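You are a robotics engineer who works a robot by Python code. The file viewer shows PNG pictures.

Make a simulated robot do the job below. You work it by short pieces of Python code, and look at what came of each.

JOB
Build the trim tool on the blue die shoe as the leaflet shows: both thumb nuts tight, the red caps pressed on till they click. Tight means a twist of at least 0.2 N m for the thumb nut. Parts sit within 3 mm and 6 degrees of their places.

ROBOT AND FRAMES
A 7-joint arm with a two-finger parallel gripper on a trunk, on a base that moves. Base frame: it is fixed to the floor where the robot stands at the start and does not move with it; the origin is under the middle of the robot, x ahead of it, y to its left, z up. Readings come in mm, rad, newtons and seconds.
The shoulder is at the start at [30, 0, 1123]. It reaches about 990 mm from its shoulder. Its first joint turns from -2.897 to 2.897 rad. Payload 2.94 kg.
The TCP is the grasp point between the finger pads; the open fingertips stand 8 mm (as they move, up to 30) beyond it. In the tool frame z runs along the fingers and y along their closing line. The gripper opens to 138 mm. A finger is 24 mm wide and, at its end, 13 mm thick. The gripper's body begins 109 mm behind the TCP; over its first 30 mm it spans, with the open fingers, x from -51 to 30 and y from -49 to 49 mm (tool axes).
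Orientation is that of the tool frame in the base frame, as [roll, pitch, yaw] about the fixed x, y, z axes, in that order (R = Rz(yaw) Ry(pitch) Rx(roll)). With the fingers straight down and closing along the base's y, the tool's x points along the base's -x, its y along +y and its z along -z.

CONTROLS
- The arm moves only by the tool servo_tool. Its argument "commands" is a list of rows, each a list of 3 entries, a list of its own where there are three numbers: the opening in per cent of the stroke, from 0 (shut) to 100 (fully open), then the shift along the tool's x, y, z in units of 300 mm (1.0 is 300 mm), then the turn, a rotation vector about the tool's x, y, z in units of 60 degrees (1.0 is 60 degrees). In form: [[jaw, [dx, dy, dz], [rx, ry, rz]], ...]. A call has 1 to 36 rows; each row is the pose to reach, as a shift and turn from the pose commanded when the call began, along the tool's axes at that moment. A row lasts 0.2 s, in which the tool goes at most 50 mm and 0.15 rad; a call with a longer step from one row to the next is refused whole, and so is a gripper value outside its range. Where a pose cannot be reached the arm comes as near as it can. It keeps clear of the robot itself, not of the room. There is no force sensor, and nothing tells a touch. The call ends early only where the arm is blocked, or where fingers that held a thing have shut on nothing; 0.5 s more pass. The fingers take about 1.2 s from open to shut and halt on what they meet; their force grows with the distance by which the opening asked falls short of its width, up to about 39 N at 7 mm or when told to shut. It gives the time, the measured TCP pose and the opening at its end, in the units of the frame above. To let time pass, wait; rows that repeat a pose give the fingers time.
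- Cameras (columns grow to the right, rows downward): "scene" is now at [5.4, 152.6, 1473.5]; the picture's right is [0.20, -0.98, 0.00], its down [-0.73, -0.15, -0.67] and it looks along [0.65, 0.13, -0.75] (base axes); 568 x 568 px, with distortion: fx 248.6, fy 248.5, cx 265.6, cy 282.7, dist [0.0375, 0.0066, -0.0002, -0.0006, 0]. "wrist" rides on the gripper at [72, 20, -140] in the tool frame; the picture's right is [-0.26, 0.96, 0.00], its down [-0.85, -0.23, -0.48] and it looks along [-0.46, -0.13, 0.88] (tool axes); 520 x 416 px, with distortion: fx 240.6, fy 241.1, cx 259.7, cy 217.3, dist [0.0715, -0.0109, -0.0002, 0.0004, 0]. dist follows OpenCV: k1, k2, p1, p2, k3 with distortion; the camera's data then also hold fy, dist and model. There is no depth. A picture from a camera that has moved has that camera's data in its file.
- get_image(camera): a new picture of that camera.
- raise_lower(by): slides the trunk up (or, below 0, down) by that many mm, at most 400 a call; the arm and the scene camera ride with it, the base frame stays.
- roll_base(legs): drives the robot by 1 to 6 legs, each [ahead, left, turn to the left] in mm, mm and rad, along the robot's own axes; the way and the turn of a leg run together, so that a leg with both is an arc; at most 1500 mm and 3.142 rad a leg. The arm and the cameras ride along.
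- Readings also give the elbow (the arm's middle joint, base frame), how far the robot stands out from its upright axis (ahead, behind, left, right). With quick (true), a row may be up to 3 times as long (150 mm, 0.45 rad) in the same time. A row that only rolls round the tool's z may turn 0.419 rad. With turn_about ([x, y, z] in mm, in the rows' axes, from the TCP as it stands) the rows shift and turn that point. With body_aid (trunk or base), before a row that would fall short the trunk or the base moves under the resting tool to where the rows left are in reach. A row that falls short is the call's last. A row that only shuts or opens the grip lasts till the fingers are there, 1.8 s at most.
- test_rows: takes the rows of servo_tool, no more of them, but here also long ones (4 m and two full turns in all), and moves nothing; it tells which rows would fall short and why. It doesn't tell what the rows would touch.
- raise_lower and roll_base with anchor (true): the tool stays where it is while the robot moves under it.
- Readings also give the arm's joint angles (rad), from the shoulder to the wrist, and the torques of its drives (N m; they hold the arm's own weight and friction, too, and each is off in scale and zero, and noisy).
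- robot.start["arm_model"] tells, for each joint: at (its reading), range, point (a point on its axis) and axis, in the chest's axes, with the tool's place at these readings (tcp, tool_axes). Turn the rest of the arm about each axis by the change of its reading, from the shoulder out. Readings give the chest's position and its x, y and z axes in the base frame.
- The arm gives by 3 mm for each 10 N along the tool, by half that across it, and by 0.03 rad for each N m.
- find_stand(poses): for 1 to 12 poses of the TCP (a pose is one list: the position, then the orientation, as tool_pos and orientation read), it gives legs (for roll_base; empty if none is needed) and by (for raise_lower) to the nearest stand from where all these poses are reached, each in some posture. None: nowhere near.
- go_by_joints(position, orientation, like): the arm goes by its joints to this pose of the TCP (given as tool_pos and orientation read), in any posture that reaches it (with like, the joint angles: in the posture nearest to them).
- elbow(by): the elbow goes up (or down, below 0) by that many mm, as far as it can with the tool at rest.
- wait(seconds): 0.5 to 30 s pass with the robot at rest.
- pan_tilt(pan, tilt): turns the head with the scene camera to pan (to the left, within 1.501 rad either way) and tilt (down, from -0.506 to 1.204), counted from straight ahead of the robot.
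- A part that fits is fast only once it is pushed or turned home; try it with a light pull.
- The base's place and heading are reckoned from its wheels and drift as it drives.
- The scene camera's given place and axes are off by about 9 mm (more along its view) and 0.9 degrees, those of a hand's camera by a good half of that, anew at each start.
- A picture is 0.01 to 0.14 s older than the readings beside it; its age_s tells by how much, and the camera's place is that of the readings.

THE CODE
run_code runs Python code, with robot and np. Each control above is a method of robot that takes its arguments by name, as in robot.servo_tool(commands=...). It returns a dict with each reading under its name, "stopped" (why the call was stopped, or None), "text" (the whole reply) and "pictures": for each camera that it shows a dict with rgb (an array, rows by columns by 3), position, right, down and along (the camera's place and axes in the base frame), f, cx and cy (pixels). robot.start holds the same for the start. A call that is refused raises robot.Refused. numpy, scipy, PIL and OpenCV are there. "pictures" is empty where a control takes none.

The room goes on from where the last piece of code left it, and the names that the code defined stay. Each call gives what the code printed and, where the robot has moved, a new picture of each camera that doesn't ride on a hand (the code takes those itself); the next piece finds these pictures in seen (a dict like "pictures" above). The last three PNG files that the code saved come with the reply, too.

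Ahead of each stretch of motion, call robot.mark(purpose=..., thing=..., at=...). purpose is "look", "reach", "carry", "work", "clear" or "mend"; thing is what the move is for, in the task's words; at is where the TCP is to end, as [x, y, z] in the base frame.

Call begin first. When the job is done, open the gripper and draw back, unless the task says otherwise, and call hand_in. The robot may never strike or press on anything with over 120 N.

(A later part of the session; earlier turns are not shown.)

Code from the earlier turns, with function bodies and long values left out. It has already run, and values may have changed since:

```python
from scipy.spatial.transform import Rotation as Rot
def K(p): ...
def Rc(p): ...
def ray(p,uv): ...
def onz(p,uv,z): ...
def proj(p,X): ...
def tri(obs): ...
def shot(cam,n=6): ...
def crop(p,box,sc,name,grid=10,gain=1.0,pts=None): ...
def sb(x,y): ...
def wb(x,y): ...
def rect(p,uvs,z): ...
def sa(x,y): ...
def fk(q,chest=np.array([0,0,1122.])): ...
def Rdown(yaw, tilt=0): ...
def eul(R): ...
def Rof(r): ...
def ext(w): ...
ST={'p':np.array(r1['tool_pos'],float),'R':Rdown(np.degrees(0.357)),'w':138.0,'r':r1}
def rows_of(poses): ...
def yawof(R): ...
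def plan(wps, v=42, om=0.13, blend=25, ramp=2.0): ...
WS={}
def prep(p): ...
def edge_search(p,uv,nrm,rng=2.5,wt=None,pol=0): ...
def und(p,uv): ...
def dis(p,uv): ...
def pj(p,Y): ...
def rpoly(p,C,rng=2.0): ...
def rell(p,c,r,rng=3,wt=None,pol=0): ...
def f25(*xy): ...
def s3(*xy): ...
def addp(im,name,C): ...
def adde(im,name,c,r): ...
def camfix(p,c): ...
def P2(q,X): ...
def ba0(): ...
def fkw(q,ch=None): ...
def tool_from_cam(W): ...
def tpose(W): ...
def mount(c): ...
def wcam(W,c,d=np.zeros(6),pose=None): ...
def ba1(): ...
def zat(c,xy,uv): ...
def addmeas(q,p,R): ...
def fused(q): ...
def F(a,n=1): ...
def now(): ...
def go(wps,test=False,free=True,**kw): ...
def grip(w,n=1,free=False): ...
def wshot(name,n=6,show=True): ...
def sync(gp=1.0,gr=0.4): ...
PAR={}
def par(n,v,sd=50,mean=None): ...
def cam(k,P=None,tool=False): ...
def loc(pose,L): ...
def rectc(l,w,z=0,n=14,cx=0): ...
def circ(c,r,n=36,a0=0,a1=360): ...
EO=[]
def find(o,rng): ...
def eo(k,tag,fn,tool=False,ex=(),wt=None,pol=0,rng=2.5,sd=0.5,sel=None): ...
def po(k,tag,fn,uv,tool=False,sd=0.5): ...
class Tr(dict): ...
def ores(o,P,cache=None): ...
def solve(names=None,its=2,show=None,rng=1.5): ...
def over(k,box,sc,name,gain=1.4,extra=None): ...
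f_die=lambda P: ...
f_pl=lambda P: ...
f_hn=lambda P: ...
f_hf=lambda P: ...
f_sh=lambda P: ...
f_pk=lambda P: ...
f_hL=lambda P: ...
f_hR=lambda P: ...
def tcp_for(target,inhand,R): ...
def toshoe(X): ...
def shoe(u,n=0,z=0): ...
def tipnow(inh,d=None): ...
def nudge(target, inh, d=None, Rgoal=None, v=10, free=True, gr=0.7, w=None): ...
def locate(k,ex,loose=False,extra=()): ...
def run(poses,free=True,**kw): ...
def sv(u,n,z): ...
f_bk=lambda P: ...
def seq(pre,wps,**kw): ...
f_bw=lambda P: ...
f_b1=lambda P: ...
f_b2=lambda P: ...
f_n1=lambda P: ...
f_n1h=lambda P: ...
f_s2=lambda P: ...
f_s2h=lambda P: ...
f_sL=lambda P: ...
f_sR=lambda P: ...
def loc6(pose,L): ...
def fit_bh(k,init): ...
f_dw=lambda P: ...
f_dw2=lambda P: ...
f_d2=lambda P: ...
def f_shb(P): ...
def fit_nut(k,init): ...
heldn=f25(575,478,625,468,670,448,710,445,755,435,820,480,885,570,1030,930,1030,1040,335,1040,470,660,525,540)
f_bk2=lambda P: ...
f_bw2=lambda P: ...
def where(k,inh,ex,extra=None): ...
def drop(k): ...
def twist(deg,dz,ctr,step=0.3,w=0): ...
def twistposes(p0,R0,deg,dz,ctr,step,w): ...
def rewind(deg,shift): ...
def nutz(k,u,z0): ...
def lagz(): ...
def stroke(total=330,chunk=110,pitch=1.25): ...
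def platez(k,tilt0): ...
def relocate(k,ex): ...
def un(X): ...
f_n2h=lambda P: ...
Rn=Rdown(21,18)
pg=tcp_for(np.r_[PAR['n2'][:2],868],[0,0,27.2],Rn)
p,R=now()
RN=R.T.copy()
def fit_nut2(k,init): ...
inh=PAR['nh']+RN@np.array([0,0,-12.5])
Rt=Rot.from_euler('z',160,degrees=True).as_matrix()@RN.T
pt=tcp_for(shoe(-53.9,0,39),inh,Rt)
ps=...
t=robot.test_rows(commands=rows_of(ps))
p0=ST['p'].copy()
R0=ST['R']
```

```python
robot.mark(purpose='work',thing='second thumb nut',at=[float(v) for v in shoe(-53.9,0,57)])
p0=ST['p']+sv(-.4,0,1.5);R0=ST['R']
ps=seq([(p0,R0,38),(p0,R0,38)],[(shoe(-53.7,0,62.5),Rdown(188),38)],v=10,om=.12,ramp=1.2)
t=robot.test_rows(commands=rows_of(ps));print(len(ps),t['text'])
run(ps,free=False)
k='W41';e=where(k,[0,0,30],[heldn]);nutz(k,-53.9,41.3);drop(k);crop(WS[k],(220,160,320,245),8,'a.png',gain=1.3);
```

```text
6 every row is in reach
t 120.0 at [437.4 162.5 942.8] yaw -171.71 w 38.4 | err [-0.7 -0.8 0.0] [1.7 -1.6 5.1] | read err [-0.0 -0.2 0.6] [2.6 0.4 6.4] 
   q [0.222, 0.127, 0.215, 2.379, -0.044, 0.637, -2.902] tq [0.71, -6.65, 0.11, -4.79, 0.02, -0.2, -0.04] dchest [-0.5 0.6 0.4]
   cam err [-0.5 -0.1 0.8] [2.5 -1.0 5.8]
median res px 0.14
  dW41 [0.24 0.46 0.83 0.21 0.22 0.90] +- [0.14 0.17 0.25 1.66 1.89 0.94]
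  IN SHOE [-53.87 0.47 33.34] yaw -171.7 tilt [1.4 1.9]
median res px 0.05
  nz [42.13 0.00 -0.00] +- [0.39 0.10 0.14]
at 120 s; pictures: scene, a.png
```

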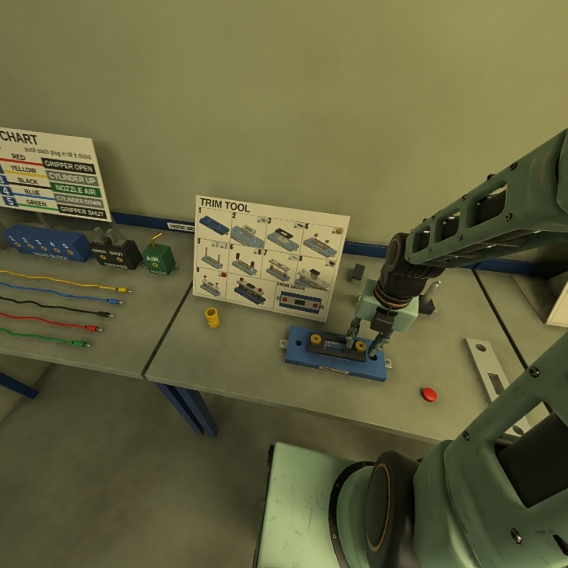

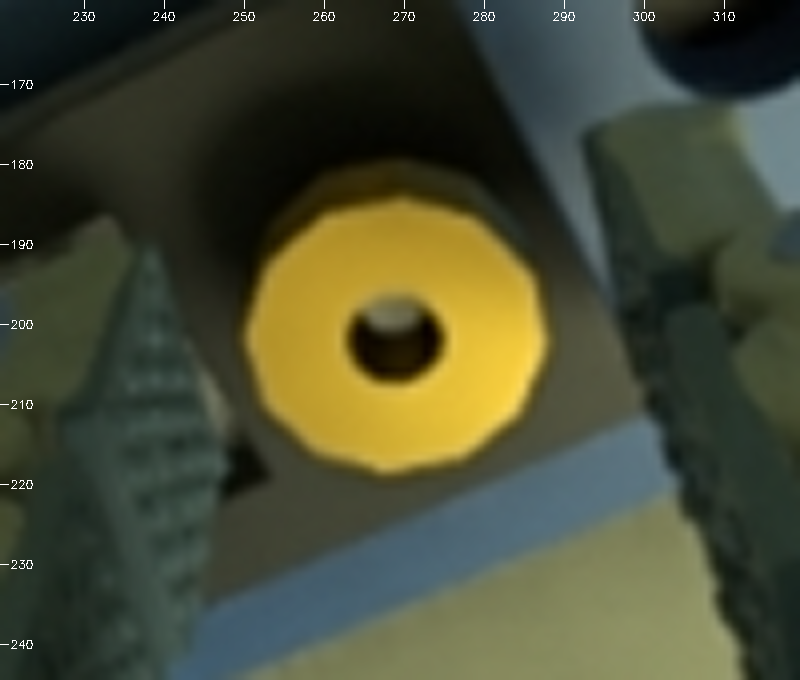

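```python
grip(0)
p0=ST['p']+sv(0,-.3,-2.2);run([(p0,ST['R'],0)]+twistposes(p0,ST['R'],330,-1.15,[0,0,0],.39,0),free=False)
rewind(330,np.array([0,0,.8]))
k='W42';e=where(k,[0,0,30],[heldn]);z=nutz(k,-53.9,41);drop(k)
if z<41.5:
    for i in range(3):
        grip(0);tight=stroke(chunk=330)
        if tight: break
        rewind(330,np.array([0,0,0.]))
        k='W4%d'%(3+i);e=where(k,[0,0,30],[heldn]);z=nutz(k,-53.9,z-1.15);drop(k)
crop(WS[k],(0,0,520,416),2.5,'w.png',grid=20,gain=1.3);
```

```text
t 120.8 at [437.9 162.6 943.2] yaw -171.60 w 25.4 | err [-0.2 -0.7 0.5] [1.7 -1.6 7.0] | read err [0.5 -0.2 0.5] [2.6 0.4 6.4] 
   q [0.222, 0.127, 0.215, 2.377, -0.044, 0.639, -2.904] tq [0.58, -6.77, 0.35, -4.59, 0.04, -0.18, 0.06] dchest [-0.1 0.7 0.4]
t 124.6 at [438.7 162.6 942.4] yaw -141.84 w 25.4 | err [0.4 -0.8 2.9] [4.2 0.4 2.7] | read err [0.5 -1.2 3.5] [3.6 2.8 5.8] 
   q [-0.464, 0.147, -0.51, 2.377, 0.126, 0.639, 2.69] tq [1.37, -4.33, -1.02, -4.3, -0.59, -0.56, 0.05] dchest [-0.5 0.9 0.2]
t 128.6 at [438.6 163.2 940.1] yaw -171.80 w 38.2 | err [0.3 -0.2 -0.1] [1.7 0.9 3.5] | read err [0.5 0.2 0.2] [1.3 2.2 6.4] 
   q [0.201, 0.138, 0.194, 2.375, -0.042, 0.632, -2.902] tq [0.8, -6.31, 0.29, -4.58, -0.04, -0.04, 0.11] dchest [0.4 1.7 0.7]
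   cam err [1.4 -0.0 -1.1] [1.4 1.1 4.9]
median res px 0.13
  dW42 [0.55 0.16 0.33 -0.56 -0.09 1.01] +- [0.14 0.17 0.25 1.67 1.88 0.94]
  IN SHOE [-53.98 -1.08 30.17] yaw -171.7 tilt [-0.8 1.2]
median res px 0.10
  nz [40.97 -0.02 0.00] +- [0.38 0.10 0.14]
t 129.4 at [438.6 163.2 940.1] yaw -171.80 w 25.3 | err [0.3 -0.2 -0.1] [1.7 0.9 3.5] | read err [0.4 -0.0 0.2] [1.4 1.2 4.4] 
   q [0.201, 0.138, 0.194, 2.375, -0.042, 0.632, -2.902] tq [0.2, -6.6, 0.17, -4.64, 0.09, -0.09, 0.1] dchest [0.2 1.6 0.7]
t 132.8 at [437.9 162.9 939.2] yaw -142.06 w 25.3 | err [-0.4 -0.5 0.1] [5.4 1.8 -1.1] | read err [-1.2 -0.1 0.2] [6.9 0.3 1.8] 
   q [-0.398, 0.15, -0.44, 2.381, 0.117, 0.628, 2.704] tq [1.97, -7.0, -1.04, -4.39, -0.58, 0.0, 0.02] dchest [0.4 2.0 0.7]
t 136.9 at [437.9 162.7 938.9] yaw -171.42 w 37.8 | err [-0.4 -0.7 -0.2] [-1.4 -0.6 10.0] | read err [-0.9 -0.6 0.6] [-1.6 -0.2 10.4] 
   q [0.255, 0.141, 0.253, 2.379, -0.063, 0.627, -2.887] tq [1.03, -6.34, 0.2, -4.46, 0.01, -0.05, 0.07] dchest [0.2 1.6 0.7]
   cam err [0.0 -0.5 0.3] [-1.1 -2.6 11.7]
median res px 0.12
  dW43 [1.42 0.29 0.92 -0.44 -0.44 -1.30] +- [0.14 0.17 0.25 1.67 1.88 0.94]
  IN SHOE [-54.55 -1.14 29.52] yaw -171.5 tilt [1.1 -1.8]
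median res px 0.10
  nz [39.48 -0.03 0.00] +- [0.39 0.10 0.14]
t 137.6 at [437.8 162.9 938.8] yaw -171.92 w 25.1 | err [-0.5 -0.5 -0.2] [-0.6 -0.2 1.4] | read err [-0.9 -0.2 0.5] [-1.2 -3.2 0.4] 
   q [0.253, 0.141, 0.251, 2.379, -0.061, 0.627, -2.88] tq [1.47, -6.46, -0.05, -4.25, -0.16, -0.07, -0.01] dchest [0.2 1.7 0.7]
t 141.3 at [438.8 163.2 938.9] yaw -142.16 w 25.1 | err [0.5 -0.3 1.0] [4.5 -1.8 -2.8] | read err [-0.3 -0.4 1.2] [3.7 -2.2 -1.2] 
   q [-0.452, 0.155, -0.496, 2.381, 0.131, 0.625, 2.693] tq [1.46, -6.77, -0.35, -4.4, -0.07, -0.38, -0.03] dchest [0.1 1.6 0.5]
t 145.4 at [438.7 162.2 938.0] yaw -171.74 w 38.0 | err [0.4 -1.2 0.1] [1.0 -1.0 4.6] | read err [0.3 -2.0 0.9] [0.6 0.1 4.4] 
   q [0.241, 0.143, 0.234, 2.379, -0.056, 0.623, -2.892] tq [0.64, -6.42, 0.11, -4.33, 0.07, -0.2, -0.02] dchest [0.2 1.7 0.5]
   cam err [0.9 -0.8 -0.2] [2.3 -1.9 5.2]
median res px 0.13
  dW44 [0.65 0.66 0.35 -0.23 -0.12 -0.14] +- [0.14 0.17 0.25 1.68 1.88 0.93]
  IN SHOE [-54.61 -1.11 28.12] yaw -171.7 tilt [1.2 0.8]
median res px 0.10
  nz [38.49 -0.02 -0.00] +- [0.39 0.10 0.14]
t 146.1 at [439.1 162.7 938.0] yaw -171.72 w 25.3 | err [0.8 -0.7 0.1] [2.9 -2.5 5.0] | read err [0.3 -1.6 0.8] [0.9 -1.9 4.4] 
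   q [0.241, 0.143, 0.234, 2.379, -0.054, 0.621, -2.894] tq [1.13, -6.86, -0.08, -4.45, -0.24, 0.01, 0.07] dchest [0.2 1.7 0.5]
t 149.5 at [438.8 164.1 936.6] yaw -141.97 w 25.3 | err [0.5 0.7 -0.1] [5.0 2.0 0.6] | read err [0.6 0.9 0.5] [4.8 1.3 2.8] 
   q [-0.466, 0.166, -0.511, 2.379, 0.147, 0.623, 2.676] tq [1.71, -6.36, -1.05, -4.85, -0.44, -0.44, 0.09] dchest [0.1 1.8 1.0]
t 153.8 at [438.2 162.6 936.2] yaw -171.56 w 37.8 | err [-0.0 -0.8 -0.6] [-1.6 -2.8 7.7] | read err [0.9 0.6 0.1] [-2.4 -1.4 9.4] 
   q [0.246, 0.147, 0.244, 2.382, -0.066, 0.616, -2.882] tq [1.2, -6.76, 0.26, -4.57, 0.07, -0.14, -0.01] dchest [0.2 1.6 1.0]
   cam err [0.1 0.7 0.3] [-0.9 -3.2 7.3]
median res px 0.13
  dW45 [0.24 0.56 0.83 -0.66 -0.20 -1.63] +- [0.13 0.17 0.25 1.66 1.88 0.92]
  IN SHOE [-54.13 -0.44 26.77] yaw -171.7 tilt [3.0 -2.3]
median res px 0.10
  nz [37.34 -0.02 0.01] +- [0.39 0.10 0.14]
at 154 s; pictures: scene, w.png
```

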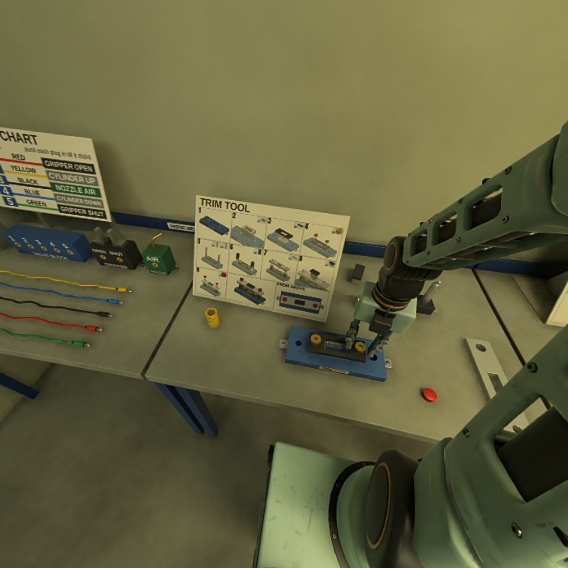

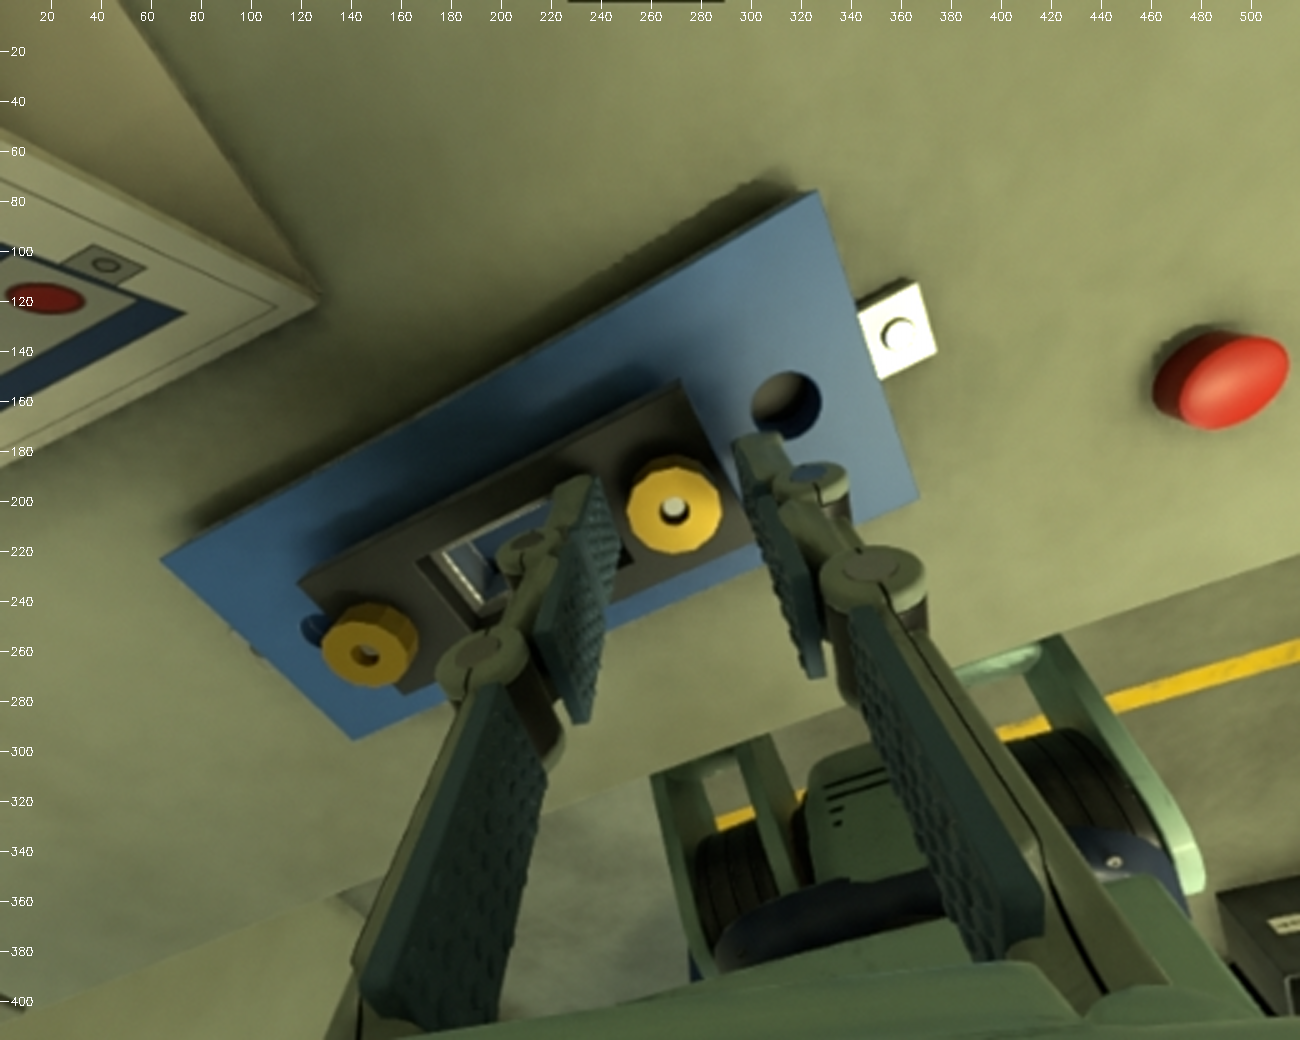

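```python
def nutang(k):
    ct=cam(k,tool=True);W=WS[k]
    c2,ab=rell(W,(269.3,203),5.5);ctr=onz(ct,c2,19.8)
    th=np.linspace(95,265,86);X=ctr+12.7*np.c_[np.cos(np.radians(th)),np.sin(np.radians(th)),0*th];uv=P2(ct,X);n=uv-c2;n/=np.linalg.norm(n,axis=1)[:,None]
    E,g,ok=edge_search(W,uv,n,2,wt=[.7,.2,-.7],pol=-1);rr=np.array([np.linalg.norm(onz(ct,e_,19.8)-ctr) for e_ in E]);t=np.radians(th)
    A=np.c_[np.ones(len(t)),np.cos(t),np.sin(t),np.cos(12*t),np.sin(12*t)][ok];co=np.linalg.lstsq(A,rr[ok],rcond=None)[0]
    return np.degrees(np.arctan2(co[4],co[3]))/12%30,np.hypot(co[3],co[4])
print([F(nutang(k),2) for k in('W22','W33','W34','W45')])
grip(0);tot=0
for d in [90]+[24]*9:
    r=twist(d,-1.25*d/360,[0,0,0],step=.42);tot+=d;l,t=lagz()
    if t>0.25 or l>0.02: break
print('turned',tot)
k='W46';e=where(k,[0,0,30],[heldn]);z=nutz(k,-53.9,36.6);platez(k,0);drop(k);print(nutang(k))
crop(WS[k],(0,0,520,416),2.5,'w.png',grid=20,gain=1.3);
```

```text
['[15.63 0.16]', '[13.87 0.12]', '[13.52 0.11]', '[20.07 0.01]']
t 154.5 at [438.0 163.3 936.2] yaw -171.89 w 25.2 | err [-0.3 -0.1 -0.6] [-1.1 -2.6 1.9] | read err [1.0 0.8 0.2] [-1.3 -2.2 0.4] 
   q [0.244, 0.147, 0.244, 2.382, -0.065, 0.616, -2.875] tq [1.07, -7.1, 0.26, -4.41, -0.1, -0.12, 0.09] dchest [0.2 1.7 1.0]
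t 155.7 at [437.9 162.6 935.8] yaw 98.01 w 25.2 | err [-0.4 -0.8 -0.7] [-2.8 3.5 0.1] | read err [0.8 0.5 0.1] [-2.2 1.3 0.2] 
   q [0.07, 0.147, 0.058, 2.379, -0.017, 0.62, -1.351] tq [0.17, -7.34, 0.14, -5.11, 0.09, -0.76, 0.14] dchest [0.0 1.5 1.0]
t 156.4 at [437.6 163.0 936.1] yaw 73.84 w 25.2 | err [-0.7 -0.5 -0.3] [-1.4 2.3 -2.8] | read err [0.7 0.5 0.2] [-2.1 -0.0 -2.0] 
   q [0.023, 0.145, 0.009, 2.381, -0.003, 0.618, -0.942] tq [0.61, -7.87, 0.07, -5.68, 0.21, -0.74, 0.05] dchest [0.2 1.6 0.9]
t 157.0 at [438.0 162.9 936.2] yaw 50.45 w 25.2 | err [-0.3 -0.5 -0.1] [-2.0 4.2 7.8] | read err [0.6 0.5 0.2] [-1.3 3.1 8.9] 
   q [-0.021, 0.147, -0.038, 2.379, 0.009, 0.62, -0.546] tq [1.55, -7.61, -0.36, -5.8, -0.09, -0.77, 0.35] dchest [0.0 1.8 1.0]
turned 138
   cam err [1.1 -0.3 0.6] [-3.4 3.4 6.9]
median res px 0.07
  dW46 [0.08 0.00 0.06 0.06 -0.17 0.47] +- [0.16 0.13 0.23 1.62 1.82 0.87]
  IN SHOE [-54.14 0.23 26.01] yaw 50.5 tilt [-4.0 -2.0]
median res px 0.15
  nz [37.21 -0.02 0.02] +- [0.39 0.10 0.14]
median res px 0.10
  bk3 [417.21 211.77 901.59 -1.42 -0.86 0.17] +- [0.13 0.18 0.52 0.64 0.46 0.17]
  plate [-1.01 2.05 21.33]
(np.float64(16.578928297487067), np.float64(0.11419358999501363))
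at 157 s; pictures: scene, w.png
```

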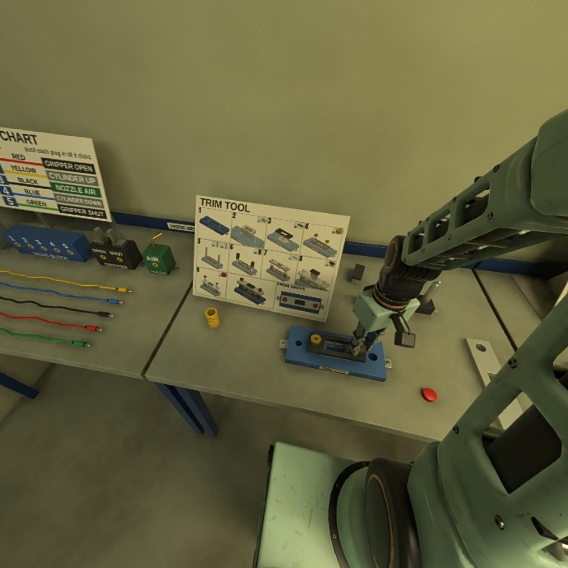

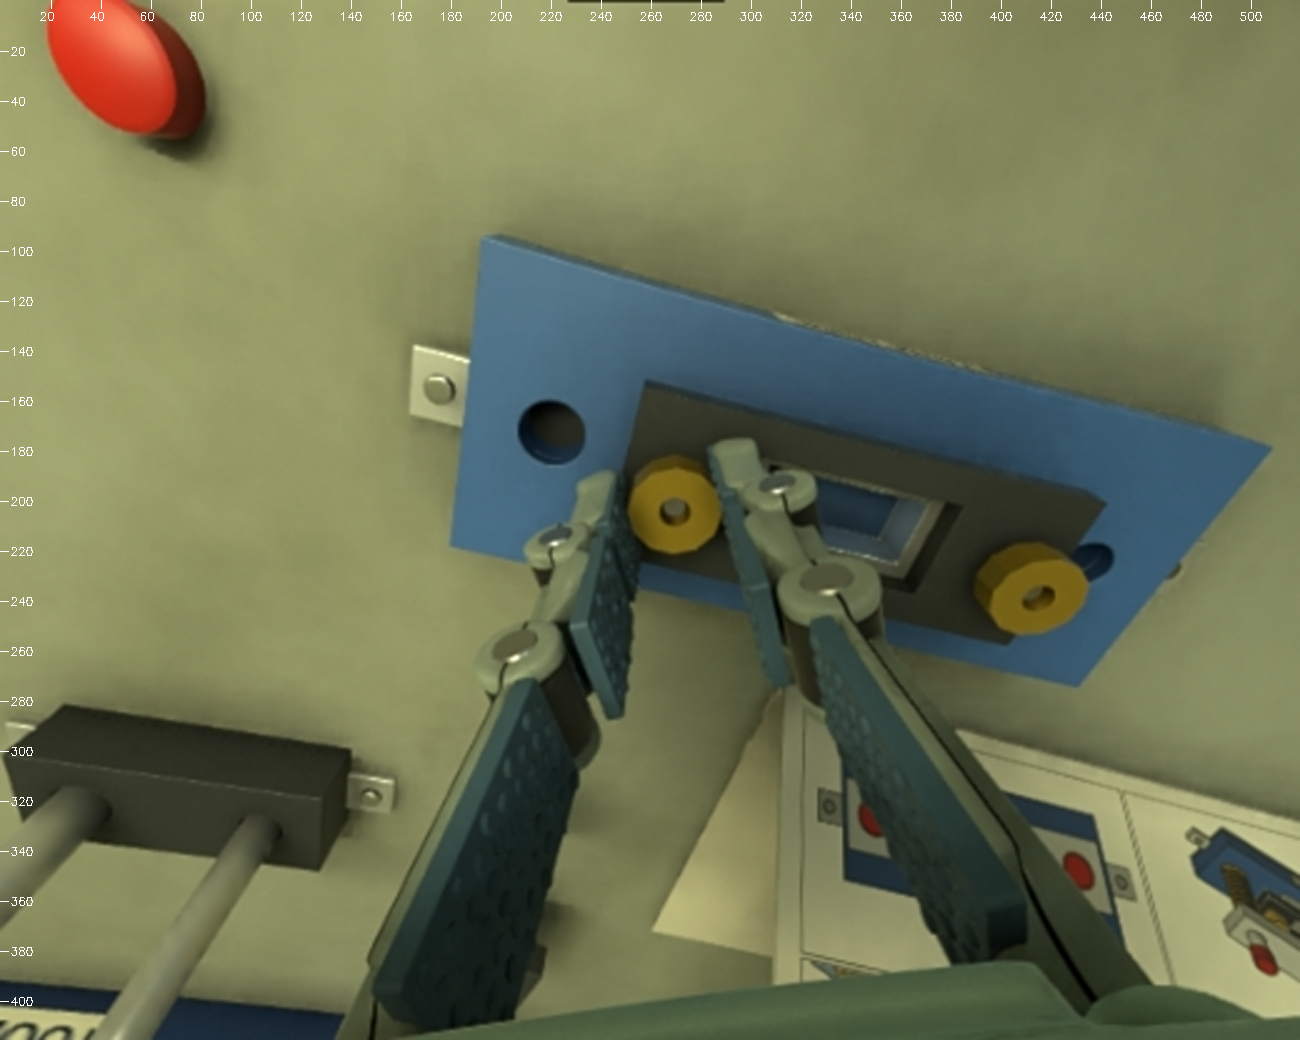

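```python
r=twist(12,0,[0,0,0],step=.12)
W47=wshot('W47',show=False);print(nutang('W47'));crop(W47,(220,160,320,245),8,'a.png',gain=1.6);
```

```text
t 157.7 at [437.5 163.1 936.1] yaw 38.82 w 25.2 | err [-0.7 -0.3 -0.2] [-0.3 6.7 14.3] | read err [0.9 0.7 0.2] [-0.4 4.7 11.4] 
   q [-0.042, 0.148, -0.061, 2.379, 0.019, 0.621, -0.353] tq [0.98, -7.82, -0.69, -6.05, 0.08, -0.76, 0.5] dchest [0.1 1.7 1.0]
   cam err [0.1 -0.7 0.3] [0.3 6.1 10.3]
(np.float64(14.549229565795265), np.float64(0.11864537979172583))
at 158 s; pictures: scene, a.png
```

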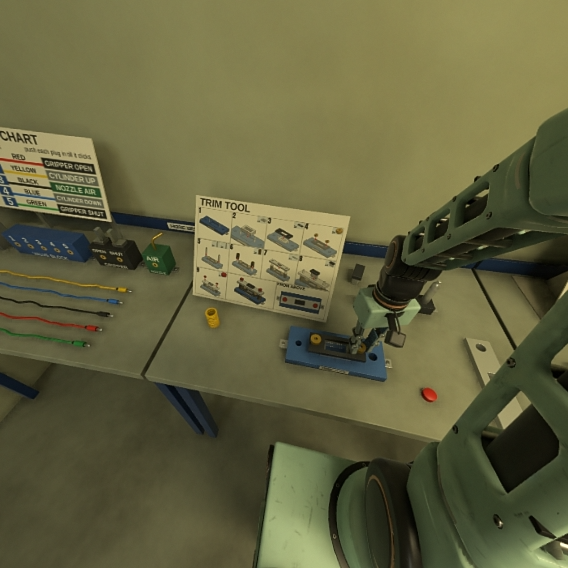

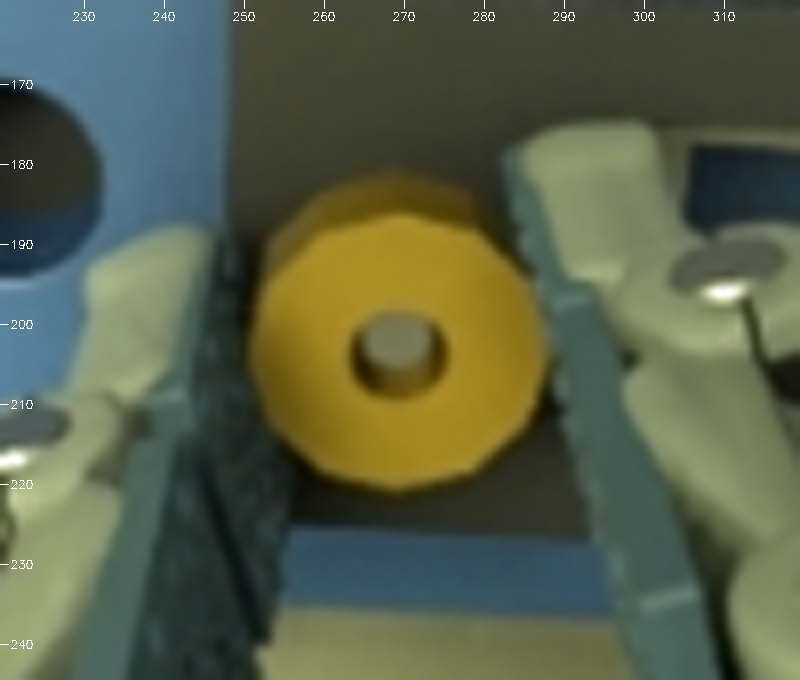

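```python
robot.mark(purpose='reach',thing='first thumb nut',at=[float(v) for v in shoe(53.9,0,56)])
p0=ST['p'].copy();R0=ST['R'];R1=Rdown(41.2);pt=shoe(53.9,0,56.3)+[.1,-.3,0]
ps=seq([(p0,R0,40),(p0,R0,40)],[(p0+[0,0,30],R0,40),(pt+[0,0,30],R1,40),(pt,R1,40)],v=28,blend=8)
run(ps)
k='W48';e=where(k,[0,0,30],[heldn]);drop(k)
if abs(e[0]-53.9)<1.6 and abs(e[1])<1.6:
    robot.mark(purpose='work',thing='first thumb nut',at=[float(v) for v in pt])
    run([(ST['p']+sv(53.9-e[0],-e[1],0)*.7,R1,40),(ST['p']+sv(53.9-e[0],-e[1],0)*.7,R1,0)],free=False);tot=0
    for d in [10]*8:
        r=twist(d,0,[0,0,0],step=.12);tot+=d;l,t=lagz()
        if t>0.42 or l>0.02: break
    print('turned',tot)
k='W49';e=where(k,[0,0,30],[heldn]);platez(k,0);drop(k);print(nutang(k),nutang('W48'))
crop(WS[k],(0,0,520,416),2.5,'w.png',grid=20,gain=1.3);
```

```text
t 160.3 at [400.1 263.7 936.3] yaw 41.02 w 39.9 | err [0.5 0.3 -0.2] [1.4 4.0 -3.1] | read err [0.3 0.3 -0.3] [2.1 4.5 -3.5] 
   q [-0.236, 0.182, 0.082, 2.332, -0.019, 0.63, -0.026] tq [1.23, -7.94, 0.04, -4.24, 0.17, -0.12, -0.03] dchest [0.3 1.7 1.0]
   cam err [0.7 0.5 -1.3] [-0.6 4.2 -0.9]
median res px 0.11
  dW48 [0.18 0.39 0.27 -1.29 -0.77 1.42] +- [0.14 0.22 0.21 1.77 1.79 0.91]
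  IN SHOE [54.03 -0.88 25.98] yaw 41.1 tilt [-3.2 -0.3]
t 161.2 at [399.7 263.8 936.6] yaw 41.07 w 25.1 | err [0.7 0.7 0.0] [3.5 2.3 -2.2] | read err [0.9 0.3 0.0] [3.5 3.0 -3.5] 
   q [-0.236, 0.178, 0.082, 2.335, -0.017, 0.628, -0.028] tq [1.15, -7.47, 0.05, -4.36, -0.18, -0.12, 0.03] dchest [0.1 1.7 1.0]
t 162.0 at [399.3 263.7 936.8] yaw 31.75 w 25.1 | err [0.3 0.5 0.2] [3.3 1.2 9.6] | read err [0.9 0.3 0.0] [5.3 2.1 7.1] 
   q [-0.257, 0.176, 0.061, 2.337, -0.012, 0.627, 0.131] tq [1.37, -6.8, -0.83, -3.54, -0.57, 0.38, 0.14] dchest [0.2 2.0 1.0]
t 162.7 at [399.4 263.5 936.8] yaw 21.53 w 25.1 | err [0.4 0.3 0.3] [3.1 1.3 5.7] | read err [0.8 0.4 0.0] [3.3 1.3 7.6] 
   q [-0.279, 0.176, 0.037, 2.337, -0.005, 0.627, 0.302] tq [2.22, -7.43, -1.07, -4.25, -0.54, -0.08, 0.25] dchest [0.0 1.9 1.0]
t 163.4 at [399.6 263.3 936.9] yaw 11.71 w 25.1 | err [0.6 0.1 0.3] [2.9 1.2 8.9] | read err [0.8 0.4 -0.1] [2.3 1.5 9.1] 
   q [-0.302, 0.176, 0.012, 2.337, 0.002, 0.627, 0.466] tq [2.3, -6.84, -1.18, -4.29, -0.38, 0.08, 0.27] dchest [0.0 1.9 1.0]
t 164.1 at [398.9 263.4 936.5] yaw 2.03 w 25.1 | err [-0.1 0.2 -0.1] [2.3 0.6 14.6] | read err [0.7 0.5 -0.1] [2.6 0.1 12.6] 
   q [-0.325, 0.176, -0.01, 2.339, 0.007, 0.625, 0.632] tq [1.4, -7.42, -1.08, -3.48, -0.44, 0.31, 0.38] dchest [0.3 1.9 1.0]
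t 164.8 at [399.9 263.9 937.1] yaw -7.67 w 25.1 | err [0.9 0.8 0.5] [3.7 -1.0 19.7] | read err [0.9 0.5 -0.1] [3.4 -1.5 19.0] 
   q [-0.346, 0.176, -0.033, 2.337, 0.014, 0.625, 0.794] tq [1.98, -7.24, -1.09, -4.31, -0.01, -0.06, 0.68] dchest [0.1 1.8 1.0]
turned 50
   cam err [0.4 0.4 -0.2] [3.6 0.1 17.7]
median res px 0.08
  dW49 [-0.83 -0.13 -0.57 0.29 0.15 -0.31] +- [0.13 0.14 0.26 1.59 1.92 0.96]
  IN SHOE [54.15 0.25 26.23] yaw -7.7 tilt [0.9 4.0]
median res px 0.09
  bk3 [417.26 211.87 902.50 1.74 -1.10 0.21] +- [0.36 0.38 1.16 1.01 0.68 0.19]
  plate [-0.93 1.98 22.24]
(np.float64(12.431529941111513), np.float64(0.10557898312016259)) (np.float64(14.217357666115058), np.float64(0.1411023207600994))
at 165 s; pictures: scene, w.png
```

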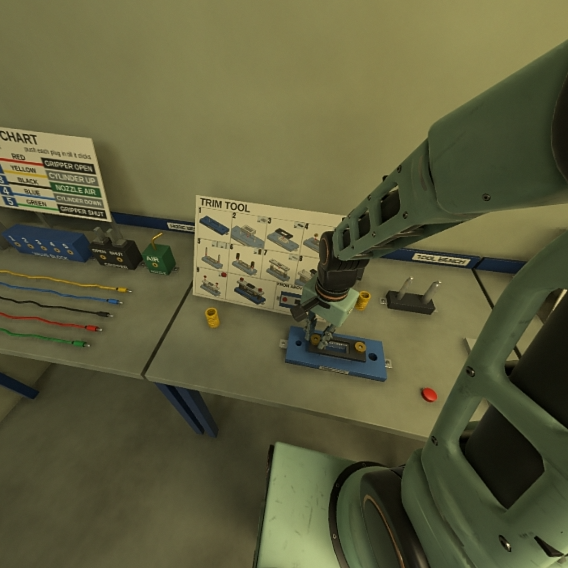

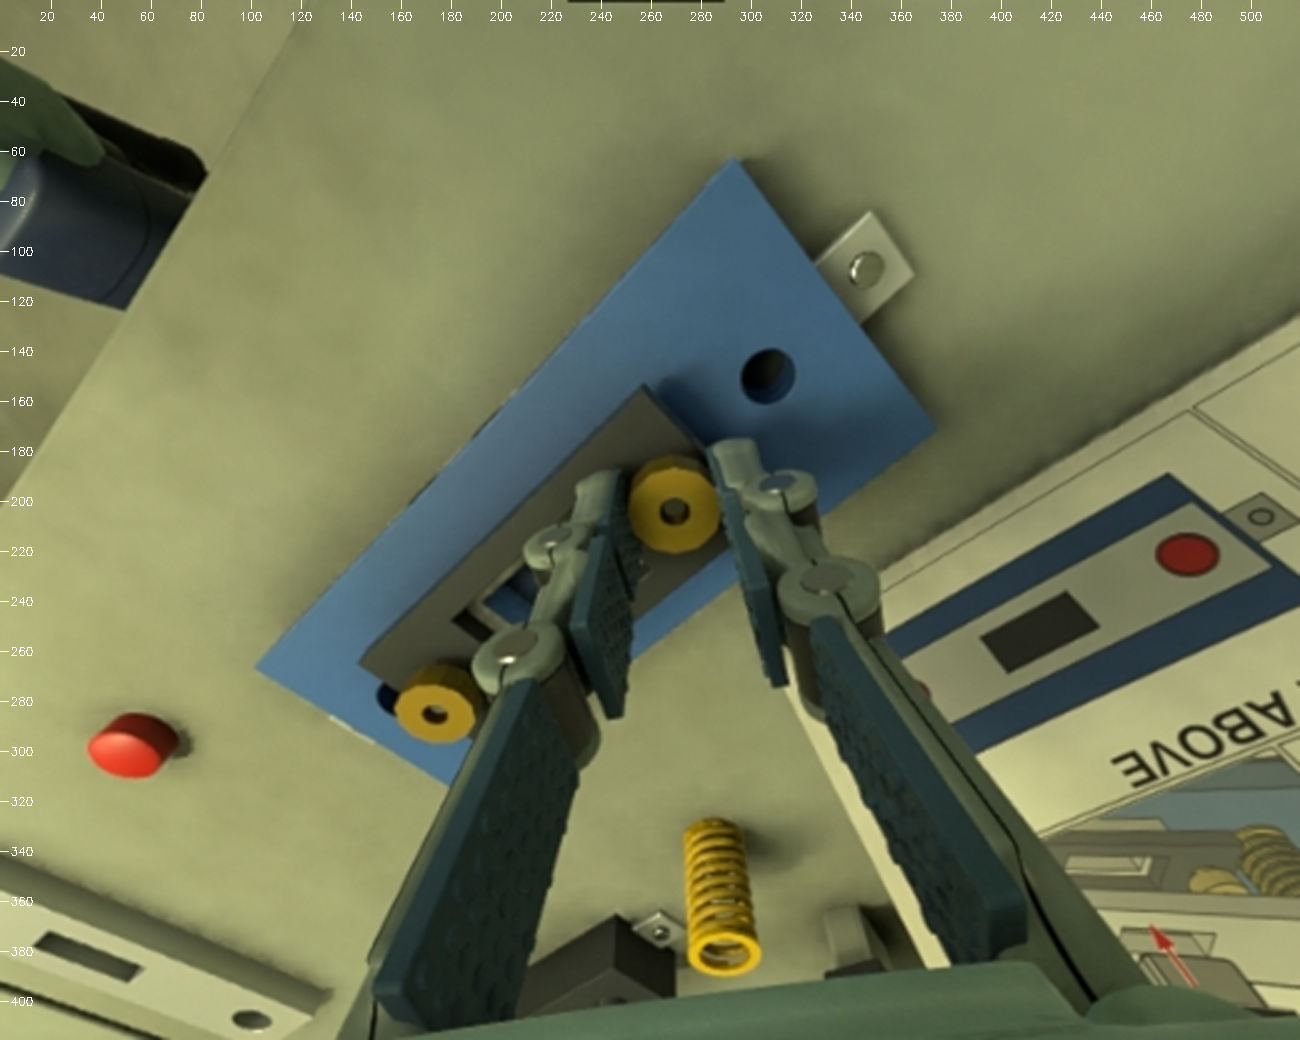

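```python
robot.mark(purpose='clear',thing='first thumb nut',at=[float(v) for v in ST['p']+[0,0,45]])
p0=ST['p'].copy();R0=ST['R']
run([(p0,R0,40),(p0,R0,40)],free=False)
robot.mark(purpose='reach',thing='thin guide post',at=[681.7,115.2,960])
go([(p0+[0,0,50],R0,40),([520,170,1030],Rdown(8),40),([681.7,115.2,1045],Rdown(21),40),([681.7,115.2,1018],Rdown(21),40)],blend=15)
W50=wshot('W50');crop(W50,(130,120,330,260),6,'a.png',gain=1.5)
S2=shot('scene');crop(S2,(280,310,400,390),10,'c.png',gain=1.8);
```

```text
t 165.5 at [399.8 262.8 936.7] yaw -8.85 w 40.1 | err [0.7 -0.4 0.1] [4.1 -0.8 -0.9] | read err [-0.7 0.5 0.0] [3.6 -0.5 -0.0] 
   q [-0.347, 0.175, -0.037, 2.34, 0.016, 0.623, 0.81] tq [0.39, -7.38, 0.01, -3.86, -0.03, -0.08, 0.09] dchest [0.2 1.6 1.0]
t 168.4 at [681.3 115.8 1019.0] yaw 21.14 w 40.1 | err [-0.4 0.6 1.0] [-2.2 -1.1 2.4] | read err [-0.6 0.9 0.5] [-1.5 -0.6 2.1] 
   q [0.093, 0.548, -0.225, 1.489, 0.127, 1.119, -0.353] tq [0.67, -13.31, -0.75, -5.56, -0.06, -0.18, 0.06] dchest [0.2 1.6 0.8]
   cam err [-1.1 -0.1 -0.7] [-3.0 0.6 3.3]
at 168 s; pictures: scene, w.png, a.png, c.png
```

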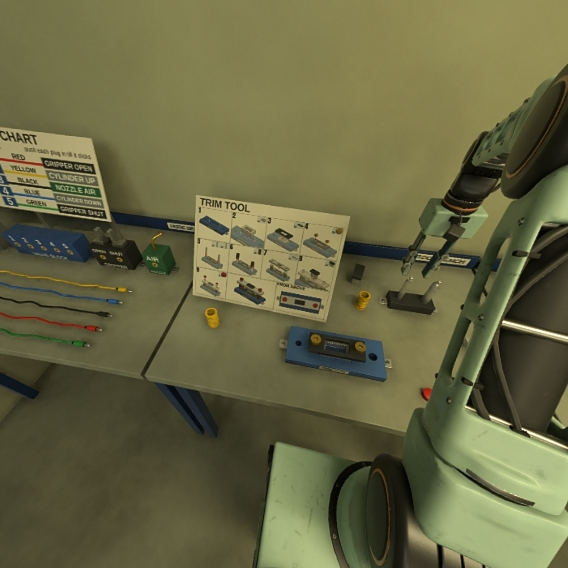

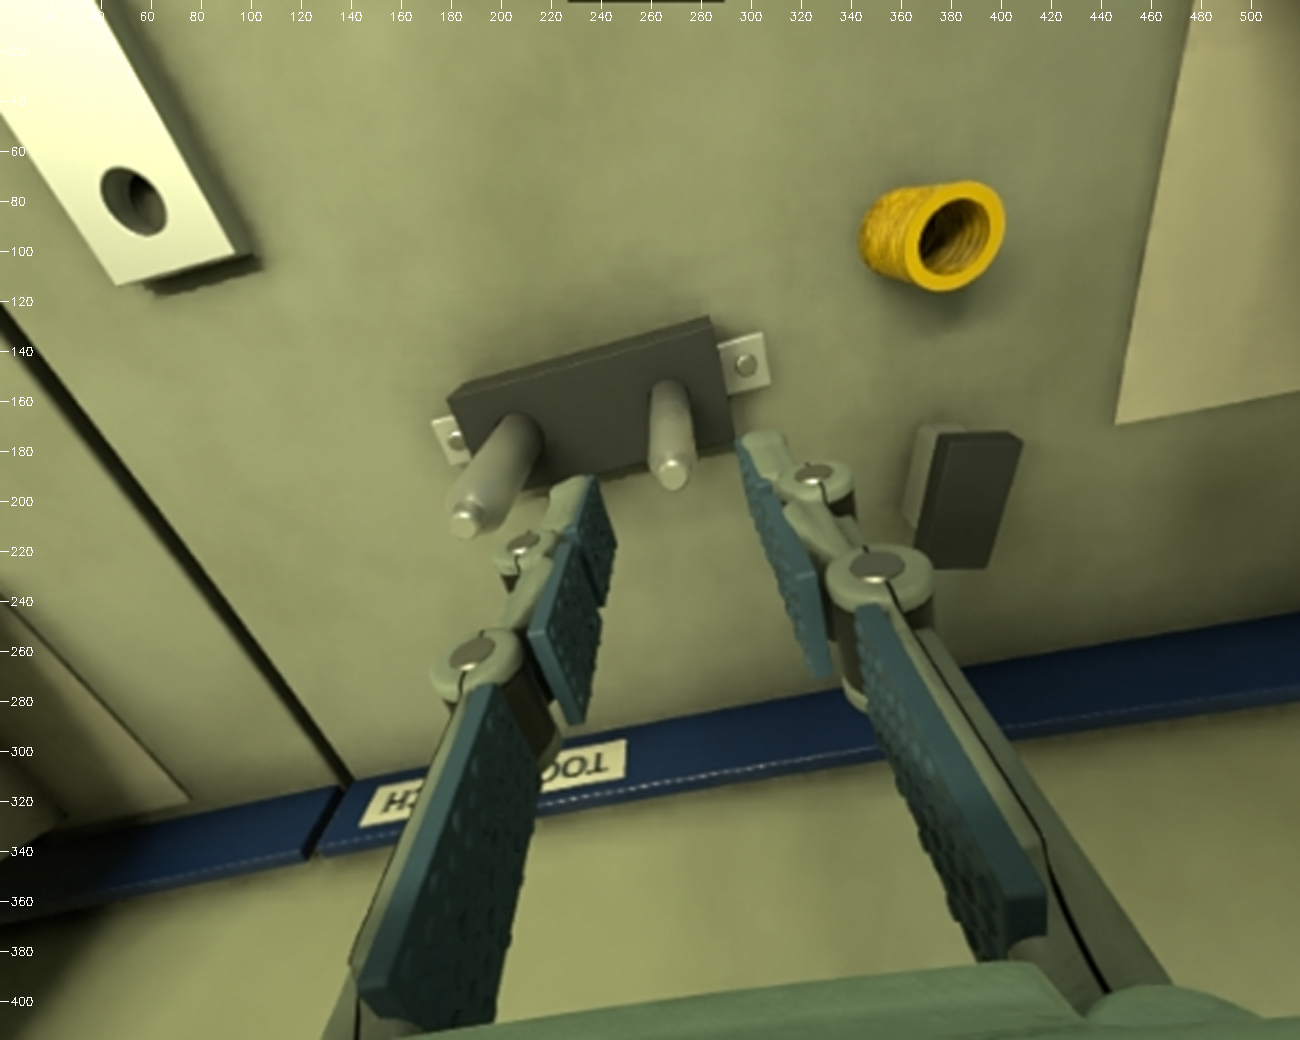

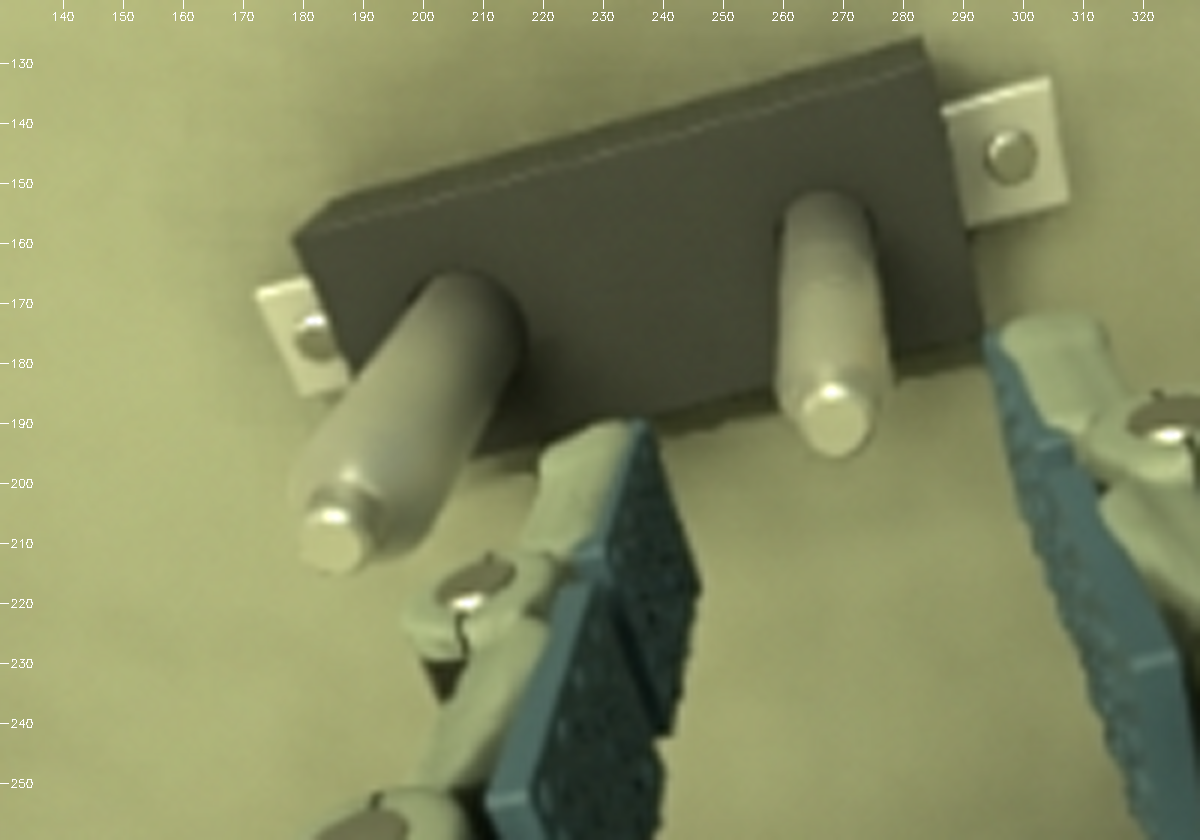

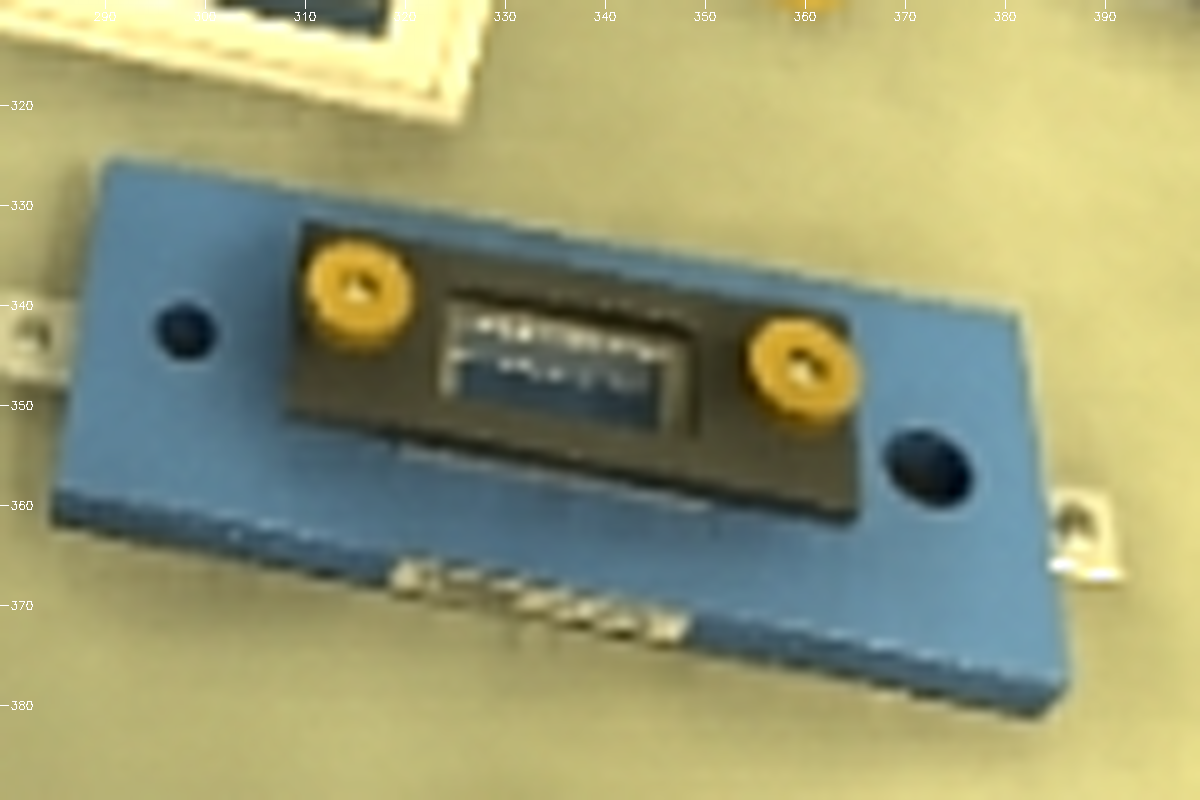

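```python
def cyl(a,b,r,cp,n=12,s0=0,s1=1):
    a=np.array(a,float);b=np.array(b,float);ax=(b-a)/np.linalg.norm(b-a);d=cp-a;d=d-ax*(d@ax);D_=np.linalg.norm(d);d/=D_;e=np.cross(ax,d);ca=min(r/D_,.9);sa=np.sqrt(1-ca*ca)
    s=np.linspace(s0,s1,n)[:,None]
    A=np.r_[a+s*(b-a)+r*(ca*d+sa*e),a+s*(b-a)+r*(ca*d-sa*e)];return np.r_[A,A+np.r_[np.tile(ax*.1,(n,1)),np.tile(-ax*.1,(n,1))]]
c=cam('W50')
print('top s',tri([(c,(269,190.3)),(cam('W36'),f25(779,104)[0]),(cam('W2'),f25(1145,599)[0])]))
print('top b',tri([(c,(184.5,210.3)),(cam('W3'),f25(1174,795)[0]),(cam('W1'),(315.5,278.4))]))
print('rack corner',tri([(c,(285.3,130.3)),(cam('W36'),f25(820,126)[0]),(cam('W6'),f25(1166,606)[0])]))
zr=889;Pr=rect(c,[(178,159.2),(285.3,130.3),(293.6,175.2),(195,199.5)],zr)
par('rk',np.r_[Pr.mean(0),111.5]);par('rks',[116,50])
f_rk=lambda P:loc(P['rk'],rectc(*P['rks']))
par('pa',[681.5,115.5,681.5,115.5]);par('pb',[707.5,50.5,707.5,50.5]);par('ps',[7.8,10.2,971.5,4.2])
def pax(P,n,z): t=(z-889)/(971.5-889);return np.r_[P[n][:2]*(1-t)+P[n][2:]*t,z]
def addpost(k,n,z0,z1,ex=()):
    cp=cam(k)['position'];i=0 if n=='pa' else 1
    eo(k,n+'c',lambda P:cyl(pax(P,n,z0),pax(P,n,z1),P['ps'][i],cp,16),ex=ex,sd=.6)
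for k in('W46','W33'): relocate(k,[heldn]);par('d'+k,PAR['d'+k],[1,1,1,1.5,1.5,1.5],np.zeros(6))
for k,n,z0,z1 in[('W50','pa',892,955),('W50','pb',895,955),('W2','pa',892,955),('W3','pa',892,920),('W3','pb',920,955),('W6','pa',892,910),('W6','pb',892,920),('W46','pa',892,955),('W46','pb',892,915),('W1','pa',892,955),('W1','pb',892,955),('W4','pb',892,940)]: addpost(k,n,z0,z1)
for k,n in[('W50','pa'),('W50','pb'),('W36','pa'),('W2','pa'),('W3','pb')]: eo(k,n+'t',lambda P,n=n:circ(pax(P,n,P['ps'][2]),P['ps'][3],20),rng=2)
par('sp1',[611.3,201,913.1],[5,5,.5]);f_s1=lambda P:circ(P['sp1'],P['sps'][0]);f_s1h=lambda P:circ(P['sp1'],P['sps'][1])
for k in('W50','W36','W6','W2'): eo(k,'s1',f_s1);eo(k,'s1h',f_s1h)
eo('W50','pl',f_pl);eo('W50','hf',f_hf)
solve(['pa','pb','ps','sp1','dW50','dW36','dW46'],its=3,show=['pa','pb','ps','sp1','dW50','dW36','dW46'])
over('W50',(160,120,310,230),8,'a.png');over('W3',(390,130,520,340),6,'b.png');over('W36',(265,10,340,80),10,'c.png')
```

```text
top s (array([681.8, 116.1, 973.6]), [array([0.2, 0.3]), array([0.7, 1.9]), array([-1.6,  0.7])])
top b (array([705.9,  50.5, 975.5]), [array([0.6, 0.2]), array([-0.3,  0.9]), array([ 0. , -0.3])])
rack corner (array([650. , 129.8, 884.8]), [array([-0.8,  0.2]), array([0.5, 0.2]), array([ 0.4, -0.4])])
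 c [693.1  83.2 889. ] len [118.5  48.6 118.5  49. ] ang [ 110.8   20.2  -69.  -159.8]
median res px 0.07
median res px 0.09
median res px 0.12
  pa [681.10 116.09 680.67 116.03] +- [0.19 0.07 0.15 0.10]
  pb [706.43 50.56 705.70 50.73] +- [0.29 0.12 0.28 0.15]
  ps [8.03 10.48 972.47 4.16] +- [0.04 0.05 0.27 0.06]
  sp1 [610.16 203.85 913.47] +- [0.08 0.06 0.09]
  dW50 [-0.11 0.42 0.13 -0.93 0.06 -0.76] +- [0.12 0.11 0.14 0.59 0.82 0.39]
  dW36 [-0.39 0.11 0.98 0.25 1.37 -0.74] +- [0.17 0.14 0.21 0.80 0.75 0.69]
  dW46 [0.09 0.01 0.04 0.10 -0.08 0.64] +- [0.12 0.11 0.19 1.22 1.40 0.44]
at 168 s; pictures: a.png, b.png, c.png
```

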